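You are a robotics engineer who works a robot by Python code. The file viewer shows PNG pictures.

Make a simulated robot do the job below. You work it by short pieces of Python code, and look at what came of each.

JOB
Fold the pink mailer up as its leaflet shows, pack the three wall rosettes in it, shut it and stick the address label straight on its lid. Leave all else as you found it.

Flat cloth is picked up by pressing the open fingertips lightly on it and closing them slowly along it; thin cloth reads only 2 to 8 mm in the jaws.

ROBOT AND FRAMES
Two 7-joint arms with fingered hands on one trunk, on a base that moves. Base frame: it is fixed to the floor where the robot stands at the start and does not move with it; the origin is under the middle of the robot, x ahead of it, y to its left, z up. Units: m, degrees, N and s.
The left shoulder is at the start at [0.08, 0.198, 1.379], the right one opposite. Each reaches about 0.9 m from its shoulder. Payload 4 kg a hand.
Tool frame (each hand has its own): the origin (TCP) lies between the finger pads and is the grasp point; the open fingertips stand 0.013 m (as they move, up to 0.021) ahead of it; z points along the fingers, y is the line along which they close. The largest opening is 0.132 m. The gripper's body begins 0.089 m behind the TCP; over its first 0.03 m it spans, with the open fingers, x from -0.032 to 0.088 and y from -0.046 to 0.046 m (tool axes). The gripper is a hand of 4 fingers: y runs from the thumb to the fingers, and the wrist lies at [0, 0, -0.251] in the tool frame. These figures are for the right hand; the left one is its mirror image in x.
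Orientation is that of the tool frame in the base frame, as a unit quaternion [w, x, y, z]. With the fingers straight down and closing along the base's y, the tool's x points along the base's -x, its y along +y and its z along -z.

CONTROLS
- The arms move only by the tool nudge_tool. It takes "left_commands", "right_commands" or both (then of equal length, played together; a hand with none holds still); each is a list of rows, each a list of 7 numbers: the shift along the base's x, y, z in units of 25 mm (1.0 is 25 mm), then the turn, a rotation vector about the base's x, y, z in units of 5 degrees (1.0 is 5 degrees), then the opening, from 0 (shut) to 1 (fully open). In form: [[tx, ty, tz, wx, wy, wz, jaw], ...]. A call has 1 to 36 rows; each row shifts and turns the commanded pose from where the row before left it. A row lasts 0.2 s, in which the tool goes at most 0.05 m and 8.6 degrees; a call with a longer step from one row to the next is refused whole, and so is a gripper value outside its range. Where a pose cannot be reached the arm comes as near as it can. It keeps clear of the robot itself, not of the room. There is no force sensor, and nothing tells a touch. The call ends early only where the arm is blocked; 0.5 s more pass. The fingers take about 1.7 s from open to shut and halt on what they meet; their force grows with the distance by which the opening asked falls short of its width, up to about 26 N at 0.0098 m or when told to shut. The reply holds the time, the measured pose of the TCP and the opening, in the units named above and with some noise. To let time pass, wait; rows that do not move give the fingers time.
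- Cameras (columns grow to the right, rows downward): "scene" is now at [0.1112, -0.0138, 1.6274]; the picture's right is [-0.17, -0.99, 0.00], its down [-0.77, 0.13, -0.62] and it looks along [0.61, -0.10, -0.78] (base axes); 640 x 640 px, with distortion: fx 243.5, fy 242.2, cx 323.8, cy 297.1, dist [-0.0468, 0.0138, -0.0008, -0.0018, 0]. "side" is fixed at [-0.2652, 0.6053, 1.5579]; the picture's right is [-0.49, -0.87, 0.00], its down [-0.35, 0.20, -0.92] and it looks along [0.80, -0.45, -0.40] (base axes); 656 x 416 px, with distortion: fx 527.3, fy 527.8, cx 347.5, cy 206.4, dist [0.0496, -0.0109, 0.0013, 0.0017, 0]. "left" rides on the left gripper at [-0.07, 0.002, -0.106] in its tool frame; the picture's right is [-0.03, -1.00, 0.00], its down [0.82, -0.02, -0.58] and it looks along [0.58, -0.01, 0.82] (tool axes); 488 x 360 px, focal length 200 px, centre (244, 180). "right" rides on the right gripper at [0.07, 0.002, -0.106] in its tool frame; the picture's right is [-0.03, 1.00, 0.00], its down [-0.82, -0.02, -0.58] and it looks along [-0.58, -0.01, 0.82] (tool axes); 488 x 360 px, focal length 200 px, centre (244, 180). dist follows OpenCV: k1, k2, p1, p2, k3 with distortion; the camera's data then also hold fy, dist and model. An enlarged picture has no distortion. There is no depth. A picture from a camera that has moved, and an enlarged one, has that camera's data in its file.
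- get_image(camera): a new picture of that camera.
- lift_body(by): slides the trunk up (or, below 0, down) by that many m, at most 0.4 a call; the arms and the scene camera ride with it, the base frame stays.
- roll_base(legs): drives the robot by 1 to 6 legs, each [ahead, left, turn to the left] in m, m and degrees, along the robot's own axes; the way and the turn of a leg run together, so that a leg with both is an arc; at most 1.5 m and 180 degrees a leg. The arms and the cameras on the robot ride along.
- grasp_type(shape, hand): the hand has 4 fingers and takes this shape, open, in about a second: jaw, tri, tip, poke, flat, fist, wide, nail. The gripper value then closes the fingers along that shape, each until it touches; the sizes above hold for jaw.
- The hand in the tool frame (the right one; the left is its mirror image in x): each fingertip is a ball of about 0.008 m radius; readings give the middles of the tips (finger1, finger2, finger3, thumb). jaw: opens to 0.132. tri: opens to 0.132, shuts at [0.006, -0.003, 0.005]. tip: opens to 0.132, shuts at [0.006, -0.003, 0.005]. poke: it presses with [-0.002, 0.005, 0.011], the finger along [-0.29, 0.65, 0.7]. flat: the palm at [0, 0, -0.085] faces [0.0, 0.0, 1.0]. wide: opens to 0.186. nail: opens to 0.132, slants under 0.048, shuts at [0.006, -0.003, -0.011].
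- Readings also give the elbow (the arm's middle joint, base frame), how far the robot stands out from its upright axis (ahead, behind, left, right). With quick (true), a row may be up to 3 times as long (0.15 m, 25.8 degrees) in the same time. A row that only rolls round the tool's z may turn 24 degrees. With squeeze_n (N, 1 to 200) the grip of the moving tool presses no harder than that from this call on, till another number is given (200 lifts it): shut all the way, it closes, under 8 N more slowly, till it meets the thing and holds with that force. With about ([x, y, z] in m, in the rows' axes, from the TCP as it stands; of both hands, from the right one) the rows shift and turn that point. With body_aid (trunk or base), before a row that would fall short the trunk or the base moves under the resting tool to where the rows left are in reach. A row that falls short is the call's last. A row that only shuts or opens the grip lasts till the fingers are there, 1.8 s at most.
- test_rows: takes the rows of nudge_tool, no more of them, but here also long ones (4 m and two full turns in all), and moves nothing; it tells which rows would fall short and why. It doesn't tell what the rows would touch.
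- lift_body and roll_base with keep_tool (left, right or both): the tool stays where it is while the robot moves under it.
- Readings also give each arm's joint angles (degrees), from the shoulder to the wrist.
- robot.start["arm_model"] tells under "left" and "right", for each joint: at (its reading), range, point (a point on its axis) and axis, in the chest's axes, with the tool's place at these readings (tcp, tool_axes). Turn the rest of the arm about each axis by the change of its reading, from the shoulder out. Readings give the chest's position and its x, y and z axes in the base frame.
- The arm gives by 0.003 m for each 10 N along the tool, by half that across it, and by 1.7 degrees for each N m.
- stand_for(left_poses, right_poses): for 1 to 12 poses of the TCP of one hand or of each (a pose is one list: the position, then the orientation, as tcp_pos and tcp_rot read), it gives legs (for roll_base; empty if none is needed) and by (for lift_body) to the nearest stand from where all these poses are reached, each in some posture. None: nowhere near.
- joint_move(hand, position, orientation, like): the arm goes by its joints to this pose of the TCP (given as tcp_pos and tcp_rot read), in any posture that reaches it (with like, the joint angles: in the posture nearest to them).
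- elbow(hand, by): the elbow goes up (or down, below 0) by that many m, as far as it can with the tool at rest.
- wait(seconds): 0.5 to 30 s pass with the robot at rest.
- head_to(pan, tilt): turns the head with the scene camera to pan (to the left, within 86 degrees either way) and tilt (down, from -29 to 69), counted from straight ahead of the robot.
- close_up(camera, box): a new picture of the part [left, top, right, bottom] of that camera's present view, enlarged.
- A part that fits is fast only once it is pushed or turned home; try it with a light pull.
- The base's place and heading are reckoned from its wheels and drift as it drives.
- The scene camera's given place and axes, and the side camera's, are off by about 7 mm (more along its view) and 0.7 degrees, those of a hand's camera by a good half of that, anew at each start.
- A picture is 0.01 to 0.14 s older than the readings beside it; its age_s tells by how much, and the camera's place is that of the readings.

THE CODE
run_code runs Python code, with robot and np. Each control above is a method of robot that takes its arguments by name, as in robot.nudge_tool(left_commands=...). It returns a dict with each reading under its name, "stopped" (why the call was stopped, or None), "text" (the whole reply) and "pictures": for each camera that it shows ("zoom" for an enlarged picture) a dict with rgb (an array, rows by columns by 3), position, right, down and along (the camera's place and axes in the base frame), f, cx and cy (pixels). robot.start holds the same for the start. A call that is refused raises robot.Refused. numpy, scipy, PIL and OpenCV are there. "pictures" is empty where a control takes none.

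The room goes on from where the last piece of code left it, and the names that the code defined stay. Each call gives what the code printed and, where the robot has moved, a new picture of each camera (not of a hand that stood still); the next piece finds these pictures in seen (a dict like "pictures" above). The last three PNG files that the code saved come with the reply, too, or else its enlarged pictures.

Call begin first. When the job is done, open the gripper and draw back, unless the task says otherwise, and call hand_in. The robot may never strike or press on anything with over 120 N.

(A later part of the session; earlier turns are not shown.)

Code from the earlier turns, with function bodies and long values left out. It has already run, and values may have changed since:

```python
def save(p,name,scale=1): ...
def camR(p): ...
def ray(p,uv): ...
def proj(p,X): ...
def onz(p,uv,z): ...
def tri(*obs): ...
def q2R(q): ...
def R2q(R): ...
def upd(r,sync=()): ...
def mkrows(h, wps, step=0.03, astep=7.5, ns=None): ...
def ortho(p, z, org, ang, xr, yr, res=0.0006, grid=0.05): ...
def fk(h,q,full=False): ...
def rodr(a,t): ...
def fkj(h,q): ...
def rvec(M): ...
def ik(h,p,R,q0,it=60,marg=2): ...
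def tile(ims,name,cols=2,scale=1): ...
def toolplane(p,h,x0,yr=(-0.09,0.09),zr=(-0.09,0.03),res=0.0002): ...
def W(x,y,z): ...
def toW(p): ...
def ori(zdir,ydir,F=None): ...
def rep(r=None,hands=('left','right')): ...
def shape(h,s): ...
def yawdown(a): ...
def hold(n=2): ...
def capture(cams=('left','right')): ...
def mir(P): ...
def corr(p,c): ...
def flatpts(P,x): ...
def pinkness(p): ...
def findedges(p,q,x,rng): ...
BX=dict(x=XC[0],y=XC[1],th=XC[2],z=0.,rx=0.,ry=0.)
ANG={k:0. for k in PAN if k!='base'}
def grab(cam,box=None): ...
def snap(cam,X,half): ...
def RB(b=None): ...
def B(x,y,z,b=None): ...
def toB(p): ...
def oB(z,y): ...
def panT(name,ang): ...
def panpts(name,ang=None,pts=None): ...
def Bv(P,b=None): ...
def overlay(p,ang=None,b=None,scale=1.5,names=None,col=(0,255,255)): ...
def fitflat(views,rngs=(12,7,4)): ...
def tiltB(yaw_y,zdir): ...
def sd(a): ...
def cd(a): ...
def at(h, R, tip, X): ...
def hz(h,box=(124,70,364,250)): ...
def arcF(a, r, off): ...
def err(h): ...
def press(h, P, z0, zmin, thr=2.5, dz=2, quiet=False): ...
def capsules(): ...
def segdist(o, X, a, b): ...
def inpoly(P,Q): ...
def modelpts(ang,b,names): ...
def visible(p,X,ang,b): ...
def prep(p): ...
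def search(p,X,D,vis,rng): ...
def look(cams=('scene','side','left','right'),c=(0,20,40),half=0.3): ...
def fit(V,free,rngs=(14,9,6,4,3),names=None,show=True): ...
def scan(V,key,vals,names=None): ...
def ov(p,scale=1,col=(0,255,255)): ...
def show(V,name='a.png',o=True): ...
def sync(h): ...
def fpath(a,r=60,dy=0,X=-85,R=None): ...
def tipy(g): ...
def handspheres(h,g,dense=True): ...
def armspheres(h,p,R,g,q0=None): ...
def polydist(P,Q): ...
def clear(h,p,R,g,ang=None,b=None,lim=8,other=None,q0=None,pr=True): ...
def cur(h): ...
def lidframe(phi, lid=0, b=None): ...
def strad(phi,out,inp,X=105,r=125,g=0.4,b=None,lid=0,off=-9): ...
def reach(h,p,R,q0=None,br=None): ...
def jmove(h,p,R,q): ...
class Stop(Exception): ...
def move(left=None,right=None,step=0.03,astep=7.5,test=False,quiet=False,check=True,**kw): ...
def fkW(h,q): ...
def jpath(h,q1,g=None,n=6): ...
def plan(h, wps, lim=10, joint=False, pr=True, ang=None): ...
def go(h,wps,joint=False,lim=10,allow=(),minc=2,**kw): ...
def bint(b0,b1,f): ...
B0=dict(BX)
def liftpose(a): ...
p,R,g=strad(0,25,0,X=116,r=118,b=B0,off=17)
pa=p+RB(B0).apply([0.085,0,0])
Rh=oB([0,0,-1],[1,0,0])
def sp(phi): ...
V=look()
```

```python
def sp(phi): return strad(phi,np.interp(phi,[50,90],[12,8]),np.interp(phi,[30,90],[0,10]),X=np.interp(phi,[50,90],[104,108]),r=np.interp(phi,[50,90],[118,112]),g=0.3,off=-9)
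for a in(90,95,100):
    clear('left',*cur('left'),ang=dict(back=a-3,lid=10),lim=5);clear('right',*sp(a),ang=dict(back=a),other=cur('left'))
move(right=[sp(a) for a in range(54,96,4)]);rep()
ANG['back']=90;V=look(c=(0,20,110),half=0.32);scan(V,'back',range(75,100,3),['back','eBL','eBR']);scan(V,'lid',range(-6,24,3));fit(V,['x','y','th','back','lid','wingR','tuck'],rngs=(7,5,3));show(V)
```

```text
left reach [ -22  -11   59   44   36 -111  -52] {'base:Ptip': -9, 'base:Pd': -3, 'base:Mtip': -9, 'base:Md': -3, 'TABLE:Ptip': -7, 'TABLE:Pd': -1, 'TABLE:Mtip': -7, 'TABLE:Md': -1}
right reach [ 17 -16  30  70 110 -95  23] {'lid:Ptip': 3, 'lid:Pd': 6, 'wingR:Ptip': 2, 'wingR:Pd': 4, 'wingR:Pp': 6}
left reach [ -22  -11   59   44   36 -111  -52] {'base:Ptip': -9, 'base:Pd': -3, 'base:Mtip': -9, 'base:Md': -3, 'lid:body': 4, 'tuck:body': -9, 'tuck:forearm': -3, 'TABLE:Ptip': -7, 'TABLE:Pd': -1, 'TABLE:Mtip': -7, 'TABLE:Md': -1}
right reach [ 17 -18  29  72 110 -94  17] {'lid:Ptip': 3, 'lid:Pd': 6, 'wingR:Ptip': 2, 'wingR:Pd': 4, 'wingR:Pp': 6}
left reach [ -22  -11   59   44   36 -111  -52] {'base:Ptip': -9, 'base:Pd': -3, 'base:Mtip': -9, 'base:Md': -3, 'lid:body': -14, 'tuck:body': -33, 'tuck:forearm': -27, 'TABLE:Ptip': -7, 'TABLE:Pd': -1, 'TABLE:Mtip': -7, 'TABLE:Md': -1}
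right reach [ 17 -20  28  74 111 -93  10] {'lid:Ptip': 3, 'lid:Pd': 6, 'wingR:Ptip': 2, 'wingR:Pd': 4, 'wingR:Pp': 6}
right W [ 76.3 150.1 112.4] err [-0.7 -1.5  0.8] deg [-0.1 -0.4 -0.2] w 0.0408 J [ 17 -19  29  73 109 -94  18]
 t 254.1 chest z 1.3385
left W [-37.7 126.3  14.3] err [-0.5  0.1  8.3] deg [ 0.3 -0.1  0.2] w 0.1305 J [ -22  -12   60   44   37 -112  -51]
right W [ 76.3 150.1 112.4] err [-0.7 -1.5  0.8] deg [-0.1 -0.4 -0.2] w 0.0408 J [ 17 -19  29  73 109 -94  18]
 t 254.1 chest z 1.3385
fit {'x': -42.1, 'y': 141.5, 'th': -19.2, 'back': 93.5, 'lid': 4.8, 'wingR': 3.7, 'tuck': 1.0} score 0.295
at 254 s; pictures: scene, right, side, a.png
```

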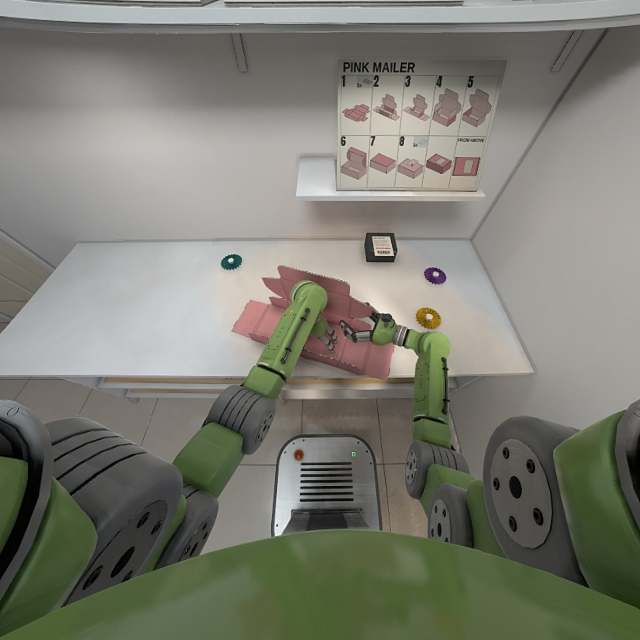

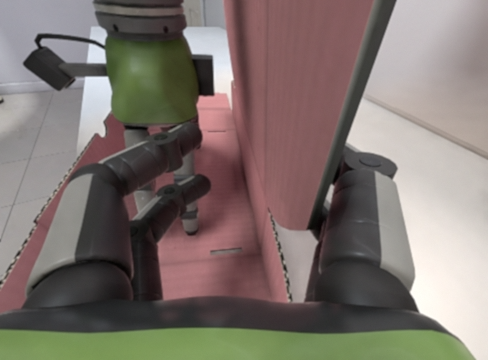

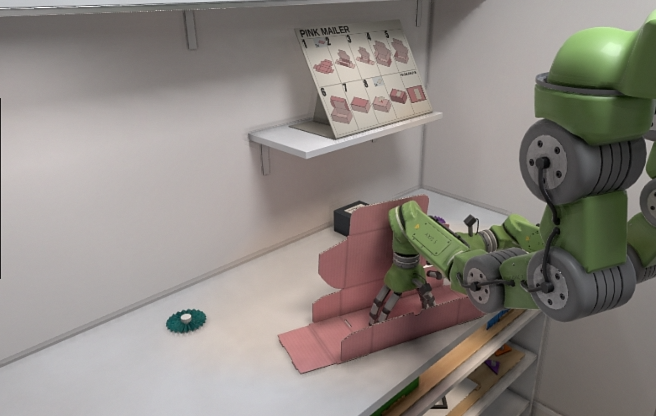

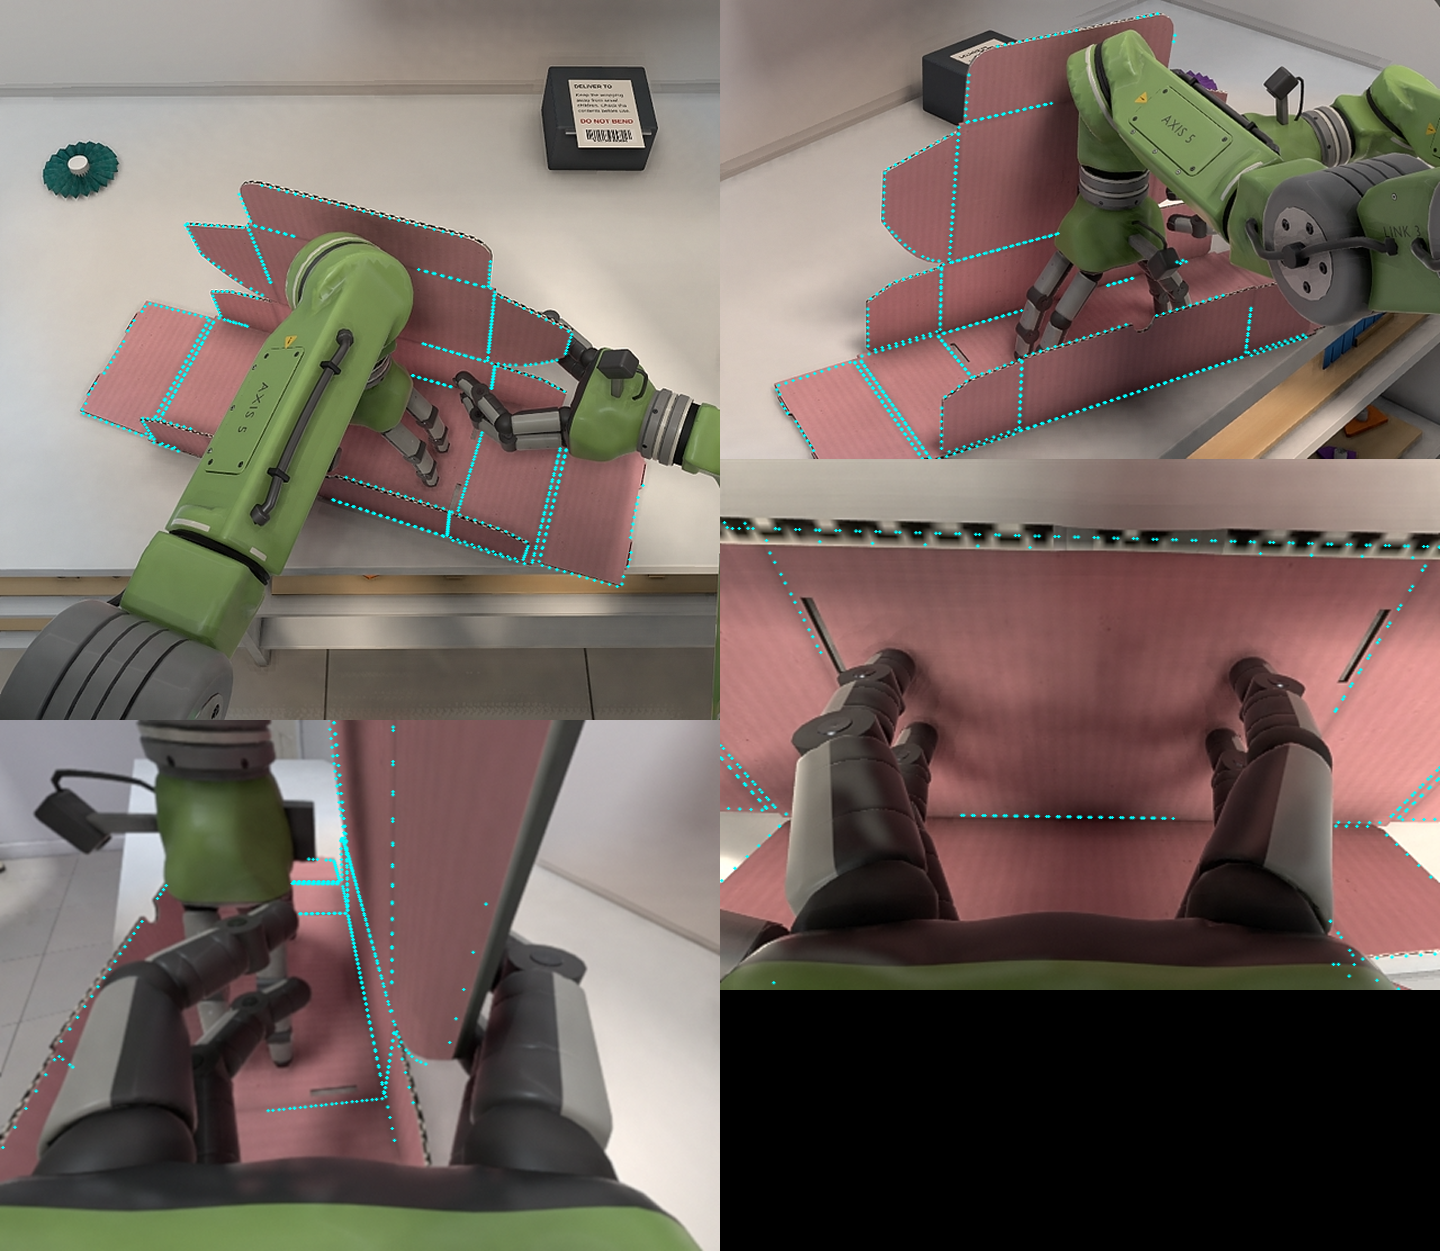

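```python
move(right=[sp(a) for a in range(90,45,-5)],quiet=True)
ANG.update(back=57,lid=0,wingR=0,tuck=0);V=look(c=(0,20,110),half=0.32);fit(V,['x','y','th','back','lid','wingR','tuck'],rngs=(9,7,5,3))
Hp,HR=B(-232,0,13),oB([sd(0),0,-1],[0,-1,0])
def sp2(phi): return strad(phi,np.interp(phi,[50,90,136],[12,8,0]),np.interp(phi,[30,90,136],[0,10,15]),X=np.interp(phi,[50,90],[104,108]),r=np.interp(phi,[50,90],[118,112]),g=np.interp(phi,[50,70],[0.3,0.12]),off=-9)
for a in(60,90,110,125,136):
    print(a);clear('left',Hp,HR,0.9,ang=dict(back=a,lid=6),lim=8);clear('right',*sp2(a),ang=dict(back=a),other=(Hp,HR,0.9))
```

```text
fit {'x': -42.3, 'y': 142.2, 'th': -19.2, 'back': 56.5, 'lid': -5.8, 'wingR': -0.4, 'tuck': 3.8} score 0.251
60
left reach [   8   11   36   45   37 -113 -170] {'stripL:Ptip': 6, 'stripL:Mtip': 6, 'inL:Ptip': -2, 'inL:Pd': 4, 'inL:Mtip': -2, 'inL:Md': 4, 'TABLE:Ptip': 0, 'TABLE:Pd': 6, 'TABLE:Mtip': 0, 'TABLE:Md': 6}
right reach [ 17  -2  28  54 110 -96  50] {'lid:Ptip': -6, 'lid:Pd': -4, 'wingR:Ptip': -4, 'wingR:Pd': -5, 'wingR:Pm': -2, 'wingR:Pp': -9}
90
left reach [   8   11   36   45   37 -113 -170] {'stripL:Ptip': 6, 'stripL:Mtip': 6, 'inL:Ptip': -2, 'inL:Pd': 4, 'inL:Mtip': -2, 'inL:Md': 4, 'TABLE:Ptip': 0, 'TABLE:Pd': 6, 'TABLE:Mtip': 0, 'TABLE:Md': 6}
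right reach [ 18 -14  30  68 110 -96  23] {'lid:Ptip': -5, 'lid:Pd': -3, 'wingR:Ptip': -5, 'wingR:Pd': -4, 'wingR:Pm': 1, 'wingR:Pp': -1}
110
left reach [   8   11   36   45   37 -113 -170] {'stripL:Ptip': 6, 'stripL:Mtip': 6, 'inL:Ptip': -2, 'inL:Pd': 4, 'inL:Mtip': -2, 'inL:Md': 4, 'TABLE:Ptip': 0, 'TABLE:Pd': 6, 'TABLE:Mtip': 0, 'TABLE:Md': 6}
right reach [ 18 -20  28  75 110 -95   2] {'lid:Ptip': -5, 'lid:Pd': -3, 'wingR:Ptip': -4, 'wingR:Pd': -3, 'wingR:Pm': 2, 'wingR:Pp': 0}
125
left reach [   8   11   36   45   37 -113 -170] {'stripL:Ptip': 6, 'stripL:Mtip': 6, 'inL:Ptip': -2, 'inL:Pd': 4, 'inL:Mtip': -2, 'inL:Md': 4, 'TABLE:Ptip': 0, 'TABLE:Pd': 6, 'TABLE:Mtip': 0, 'TABLE:Md': 6}
right reach [ 17 -23  25  79 109 -93 -16] {'lid:Ptip': -5, 'lid:Pd': -3, 'wingR:Ptip': -4, 'wingR:Pd': -3, 'wingR:Pm': 3, 'wingR:Pp': 2}
136
left reach [   8   11   36   45   37 -113 -170] {'stripL:Ptip': 6, 'stripL:Mtip': 6, 'inL:Ptip': -2, 'inL:Pd': 4, 'inL:Mtip': -2, 'inL:Md': 4, 'TABLE:Ptip': 0, 'TABLE:Pd': 6, 'TABLE:Mtip': 0, 'TABLE:Md': 6}
right reach [ 17 -25  22  81 109 -90 -30] {'lid:Ptip': -5, 'lid:Pd': -3, 'wingR:Ptip': -4, 'wingR:Pd': -3, 'wingR:Pm': 4, 'wingR:Pp': 4}
at 256 s; pictures: scene, right, side, 409_zoom.png, 411_zoom.png
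```

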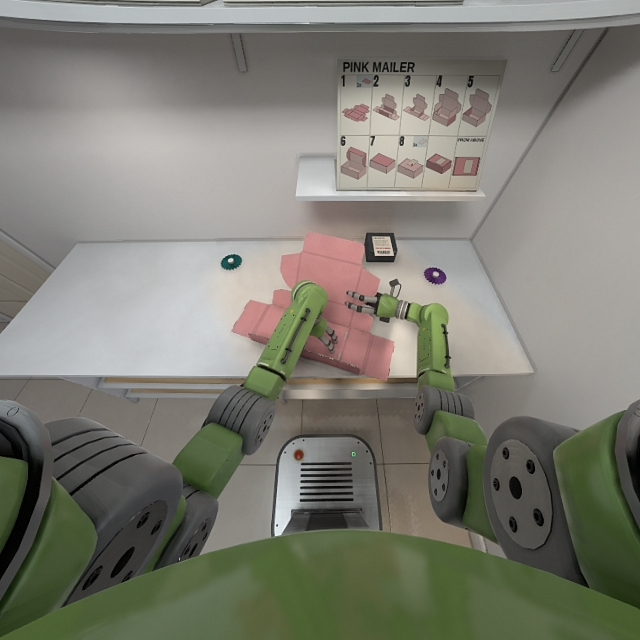

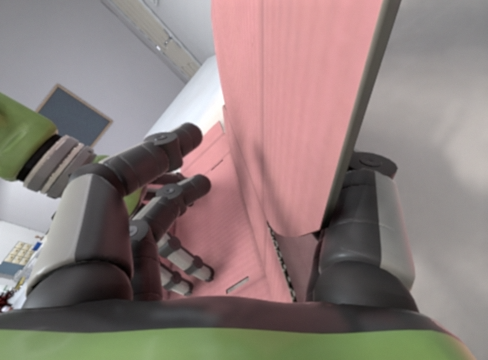

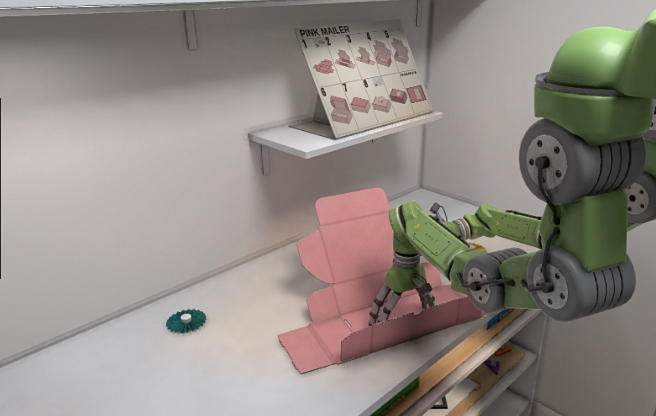

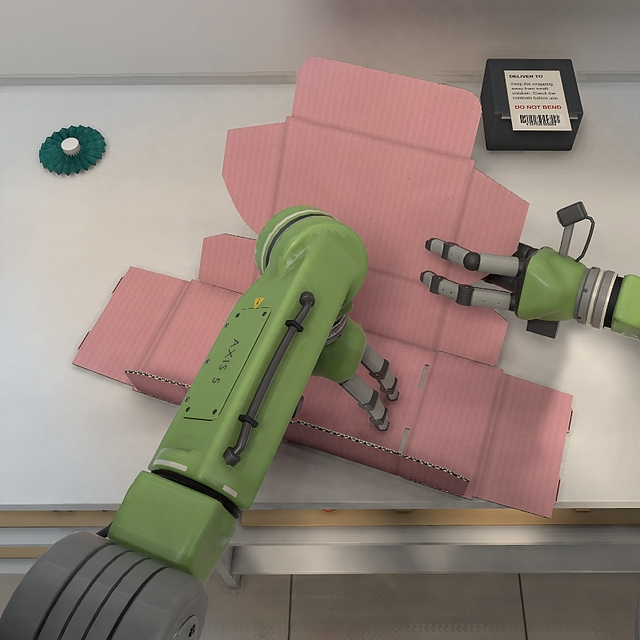

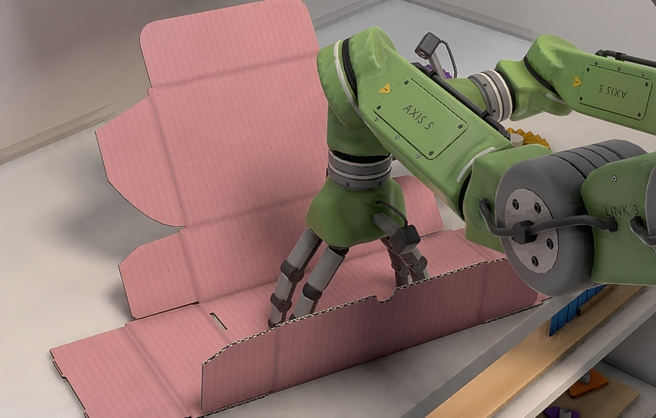

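```python
move(left=[(B(10,-10,110),None,None)],quiet=True)
r=robot.lift_body(by=-0.045,keep_tool='both');upd(r);rep()
HR=oB([0,0,-1],[0,-1,0])
go('left',[(B(-100,-5,115),oB([0,0,-1],[1,-0.5,0]),0.92),(B(-234,0,110),HR,0.92),(B(-234,0,30),HR,0.92)])
press('left',lambda z:B(-234,0,z),12,0,thr=8)
move(right=[sp2(a) for a in range(50,121,4)]);rep()
ANG.update(back=118,lid=5);V=look(c=(0,0,90),half=0.32);scan(V,'back',range(100,130,3),['back','eBL','eBR']);scan(V,'lid',range(-6,24,3));fit(V,['x','y','th','back','lid','wingR','tuck'],rngs=(7,5,3));show(V)
```

```text
left W [-35.2 127.1 106.6] err [ 0.9 -2.4 -3.4] deg [-0.1 -0.1 -0.1] w 0.1317 J [ -22  -17   82   43   53 -138  -35]
right W [ 99.3 237.8 104.8] err [-1.   0.8  1.1] deg [-0.   0.2  0.2] w 0.0408 J [ 17  -2  30  59 110 -97  67]
 t 259.3 chest z 1.3
left W [-262.2  217.6   27.9] err [ 1.1 -1.5 -2.1] deg [ 0.1  0.1 -0.1] w 0.1203 J [   8   11   35   59   48 -132 -159]
 t 263.7 chest z 1.2925
press left z 6 err [ 1.3 -1.   8.5]
right W [ 67.8 118.5  98.7] err [-1.1 -2.5  1.4] deg [-0.   0.   0.1] w 0.0164 J [ 17 -24  26  88 108 -96   3]
 t 270.6 chest z 1.2927
left W [-263.1  217.1   14.8] err [ 0.2 -2.   8.8] deg [ 0.4 -0.  -0.4] w 0.1211 J [   8   12   32   58   46 -128 -162]
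right W [ 67.8 118.5  98.7] err [-1.1 -2.5  1.4] deg [-0.   0.   0.1] w 0.0164 J [ 17 -24  26  88 108 -96   3]
 t 270.6 chest z 1.2927
fit {'x': -43.4, 'y': 140.6, 'th': -19.6, 'back': 120.2, 'lid': -1.4, 'wingR': -0.8, 'tuck': 1.2} score 0.353
at 271 s; pictures: scene, right, left, side, a.png
```

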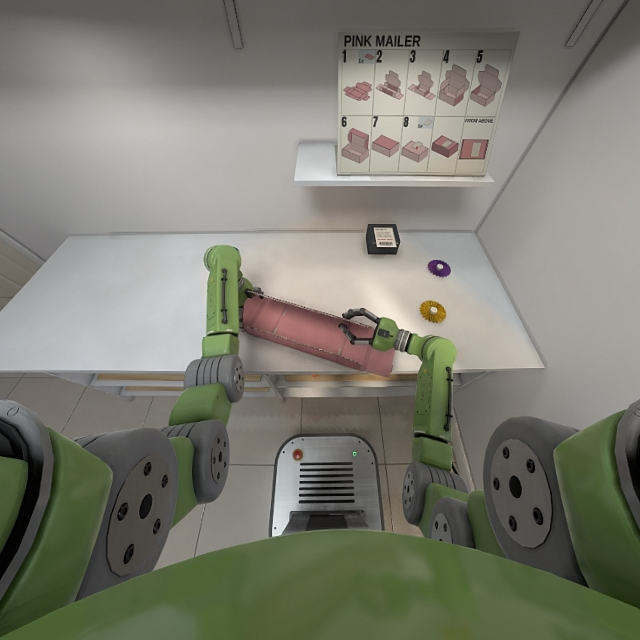

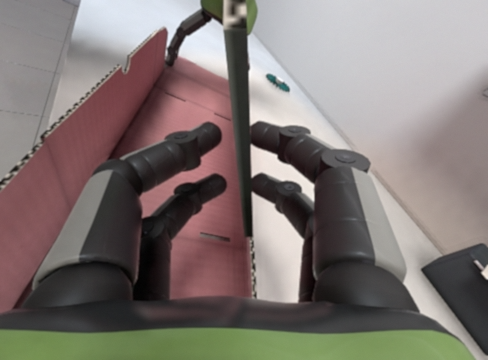

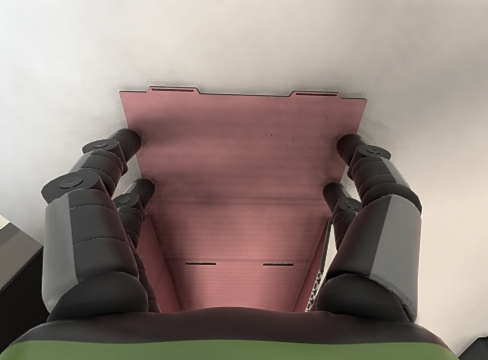

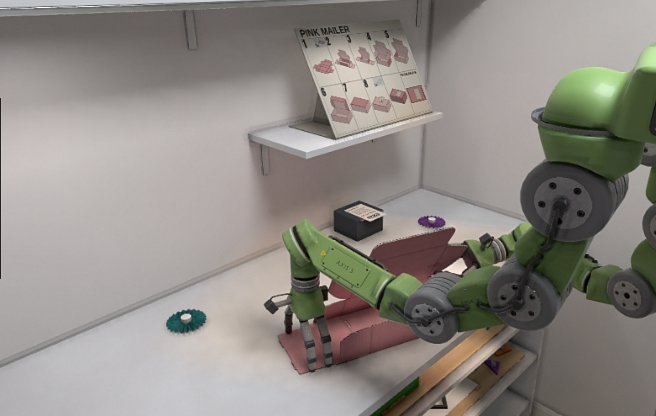

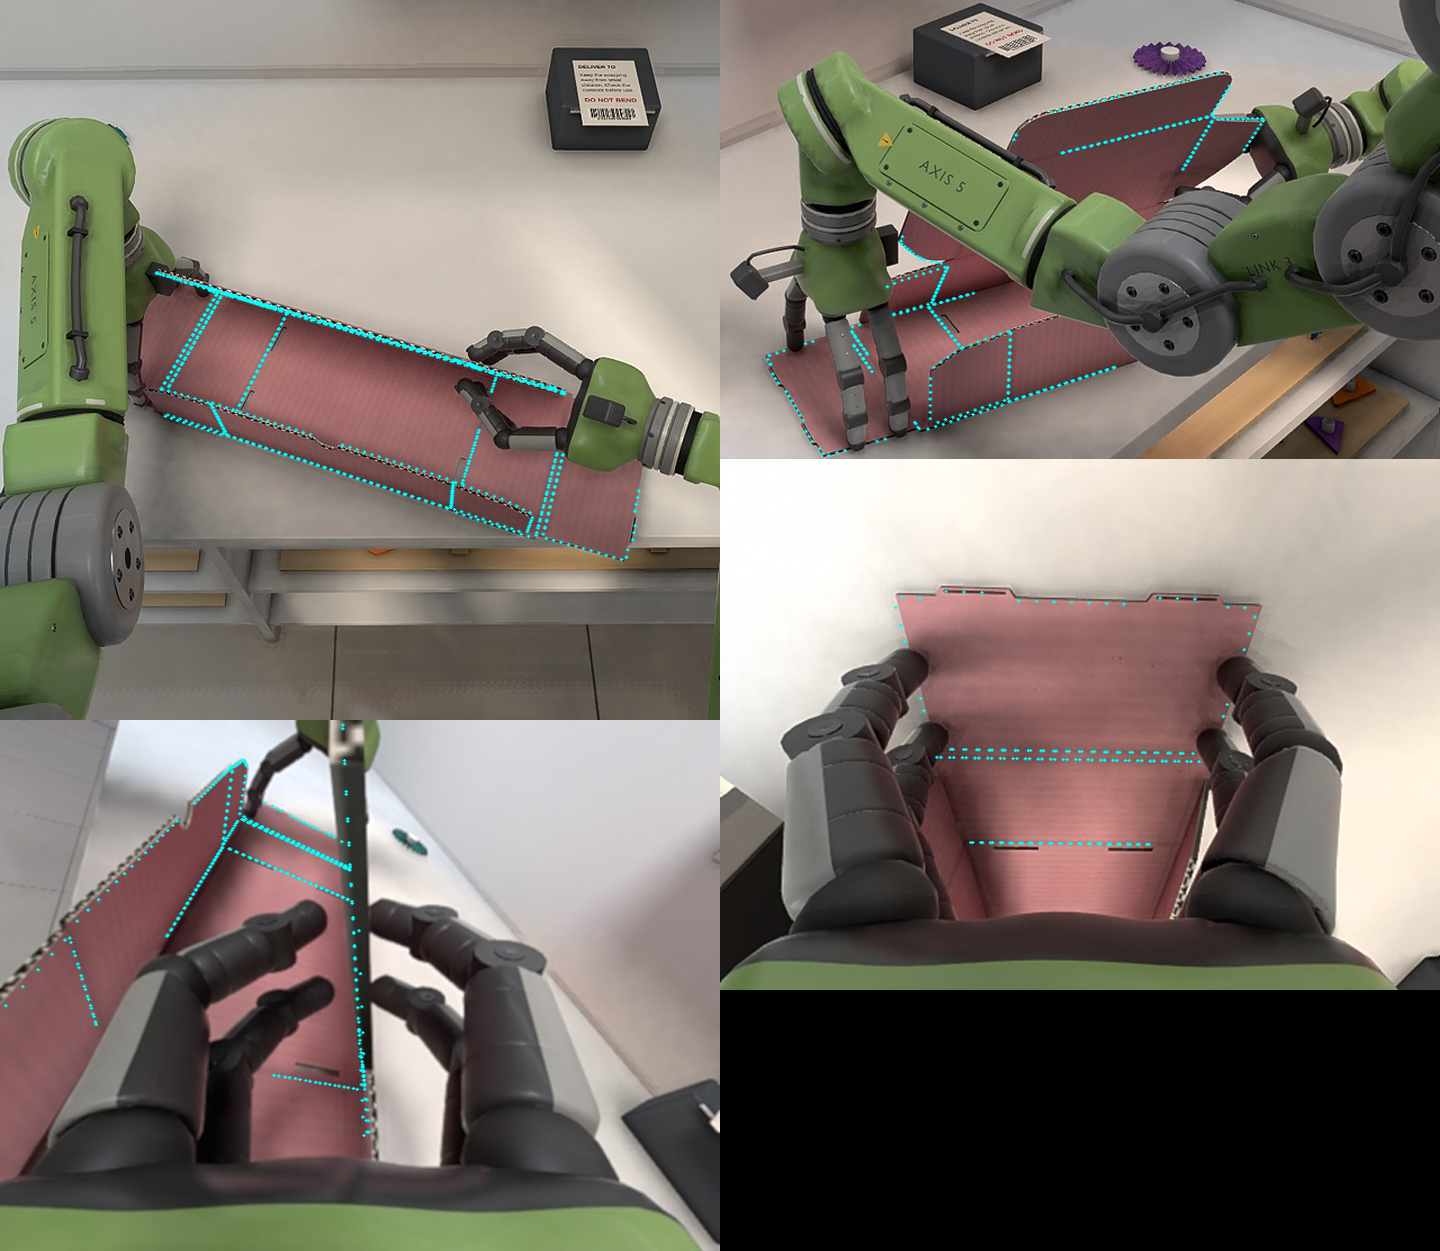

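```python
move(right=[sp2(a) for a in (122,126,130,133,136)],quiet=True)
ANG.update(back=136);V=look(c=(0,0,90),half=0.32);fit(V,['x','y','th','back','lid'],rngs=(7,5,3));show(V,'b.png')
move(right=[sp2(a) for a in range(132,83,-4)],quiet=True)
ANG.update(back=90,lid=0);V=look(c=(0,20,110),half=0.32);fit(V,['x','y','th','back','lid','front','tuck'],rngs=(9,7,5,3));show(V)
```

```text
fit {'x': -43.6, 'y': 140.8, 'th': -19.8, 'back': 133.7, 'lid': 3.8} score 0.318
fit {'x': -43.4, 'y': 140.0, 'th': -19.8, 'back': 87.9, 'lid': 3.8, 'front': 87.4, 'tuck': 0.4} score 0.313
at 276 s; pictures: scene, right, side, b.png, a.png
```

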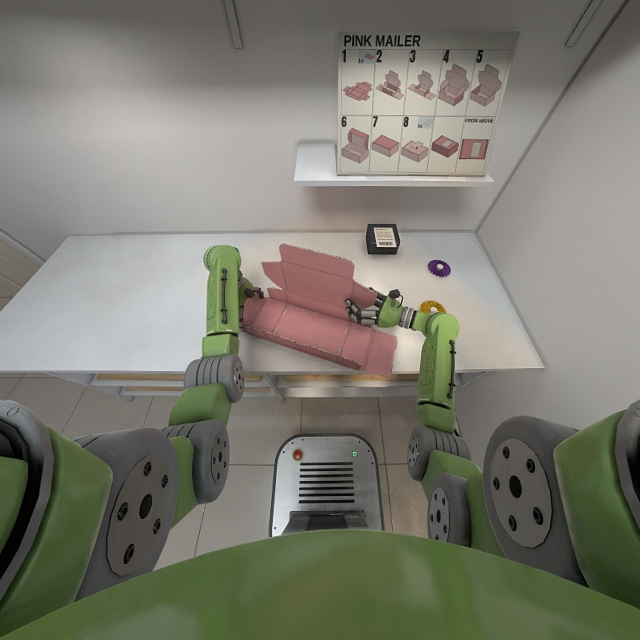

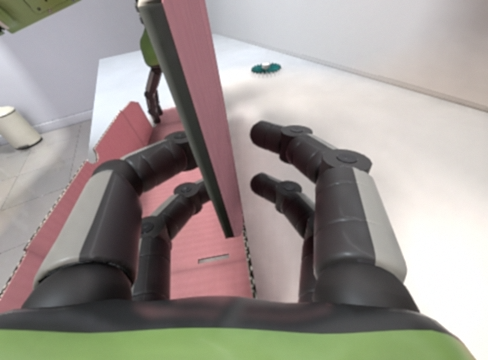

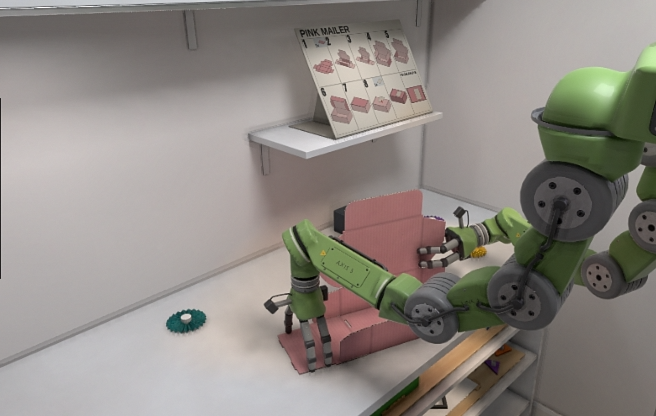

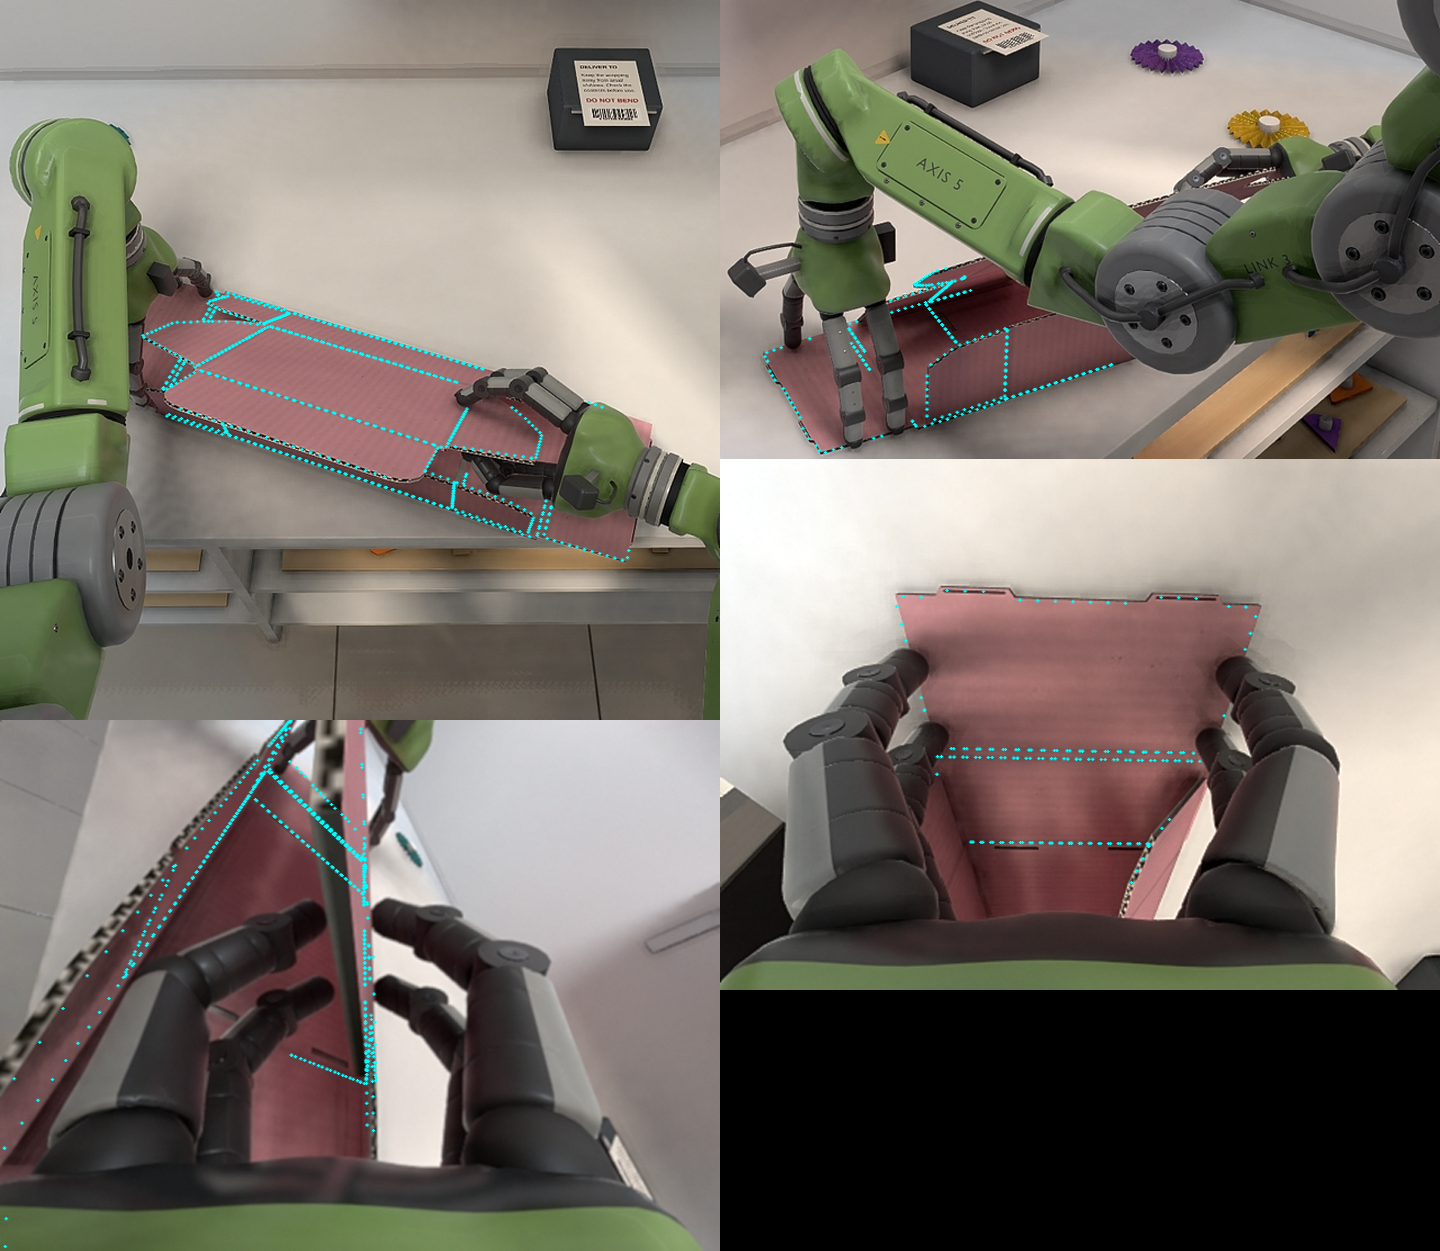

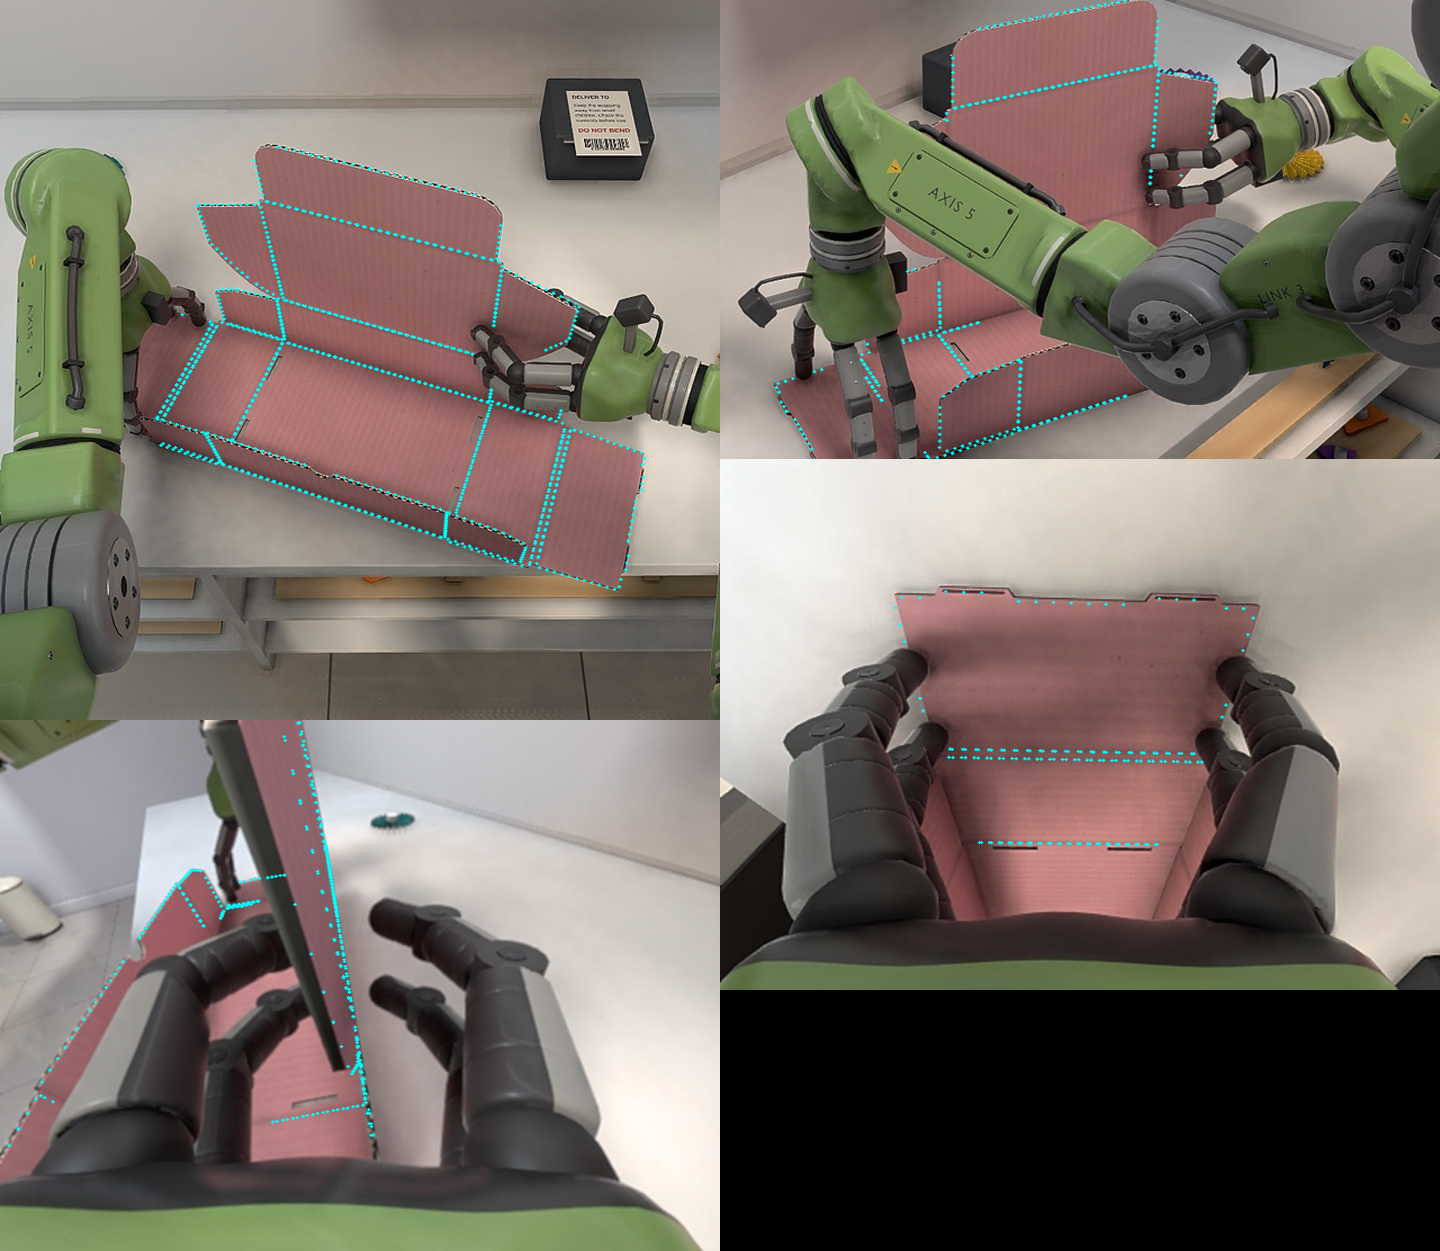

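```python
def sp3(phi):
    p,R,g=sp2(phi);return p,R,0.2 if phi<100 else g
move(right=[sp2(a) for a in list(range(88,135,4))+[136]],quiet=True)
robot.wait(seconds=25)
ANG.update(back=134);V=look(c=(0,0,90),half=0.32);fit(V,['x','y','th','back','lid'],rngs=(5,3))
move(right=[sp2(a) for a in range(132,91,-4)]+[(*strad(84,8,10,X=108,r=112,g=0.4)[:2],0.4)],quiet=True)
ANG.update(back=90,lid=0);V=look(c=(0,20,110),half=0.32);fit(V,['x','y','th','back','lid','front','tuck'],rngs=(9,7,5,3));show(V)
```

```text
fit {'x': -43.5, 'y': 140.7, 'th': -19.9, 'back': 134.3, 'lid': 4.2} score 0.329
fit {'x': -43.6, 'y': 140.5, 'th': -19.8, 'back': 92.5, 'lid': -3.9, 'front': 86.8, 'tuck': -12.6} score 0.237
at 307 s; pictures: scene, right, side, a.png
```

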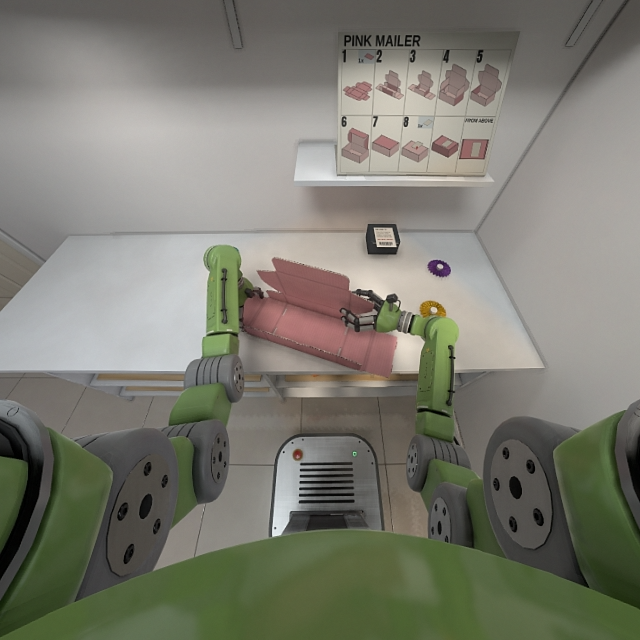

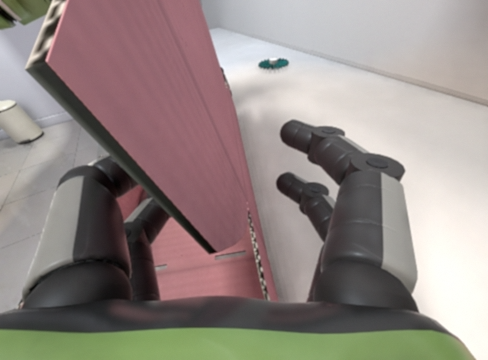

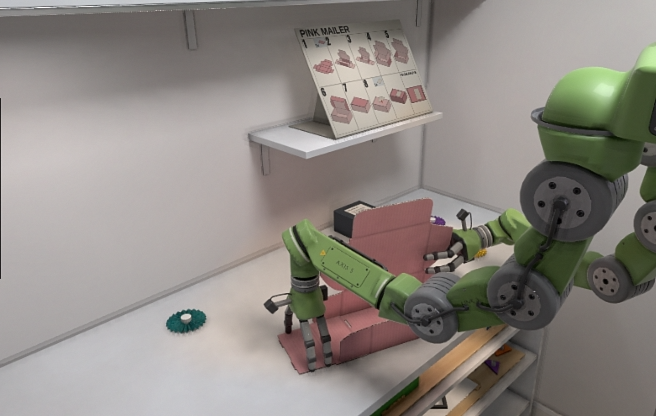

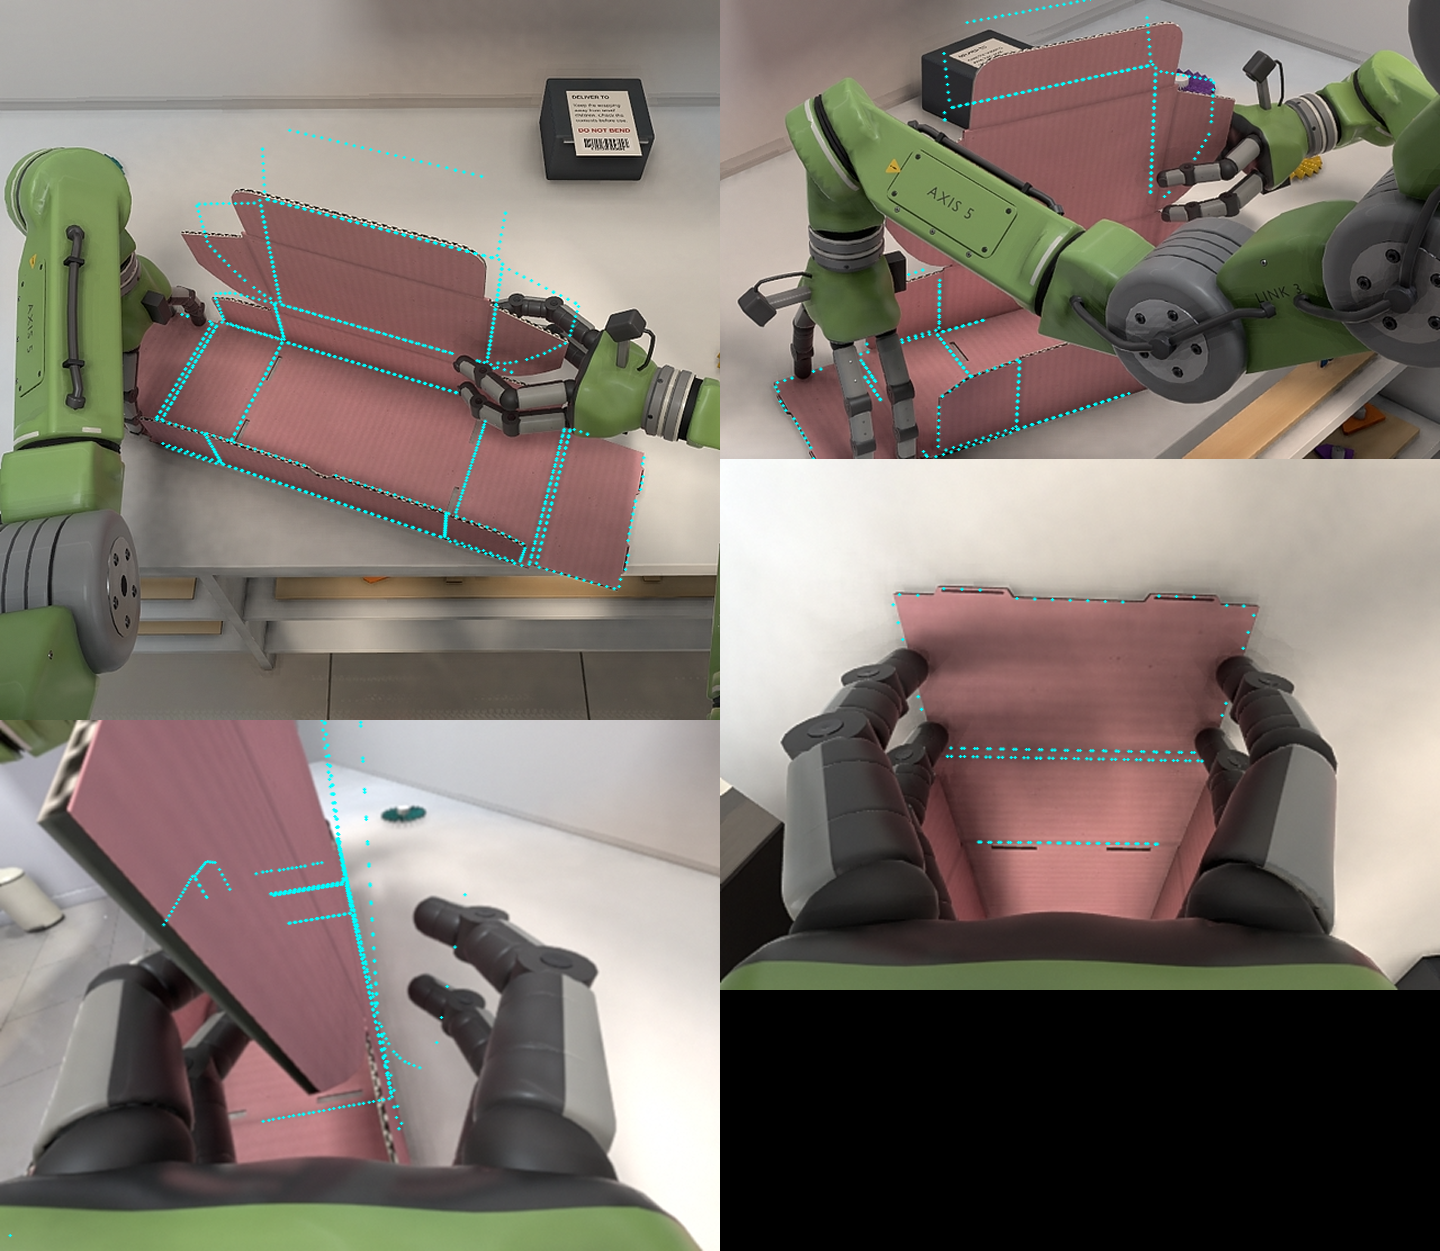

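```python
ANG.update(back=95,lid=10,tuck=0,front=87.5);scan(V,'back',range(86,110,2),['back','eBL','eBR']);scan(V,'lid',range(-6,30,2));fit(V,['x','y','th','back','lid','front','tuck','wingR','wingL'],rngs=(7,5,3));show(V)
clear('right',*cur('right'))
robot.wait(seconds=10)
V=look(c=(0,20,110),half=0.32);fit(V,['x','y','th','back','lid','front','tuck','wingR','wingL'],rngs=(7,5,3))
```

```text
fit {'x': -43.3, 'y': 140.4, 'th': -19.8, 'back': 93.5, 'lid': 9.2, 'front': 87.0, 'tuck': -2.6, 'wingR': 2.9, 'wingL': 1.9} score 0.303
right reach [ 17 -18  32  79 108 -97  40] {}
fit {'x': -43.4, 'y': 140.1, 'th': -19.7, 'back': 93.2, 'lid': 9.7, 'front': 87.1, 'tuck': -3.0, 'wingR': 3.5, 'wingL': 2.0} score 0.302
at 317 s; pictures: scene, side, a.png
```

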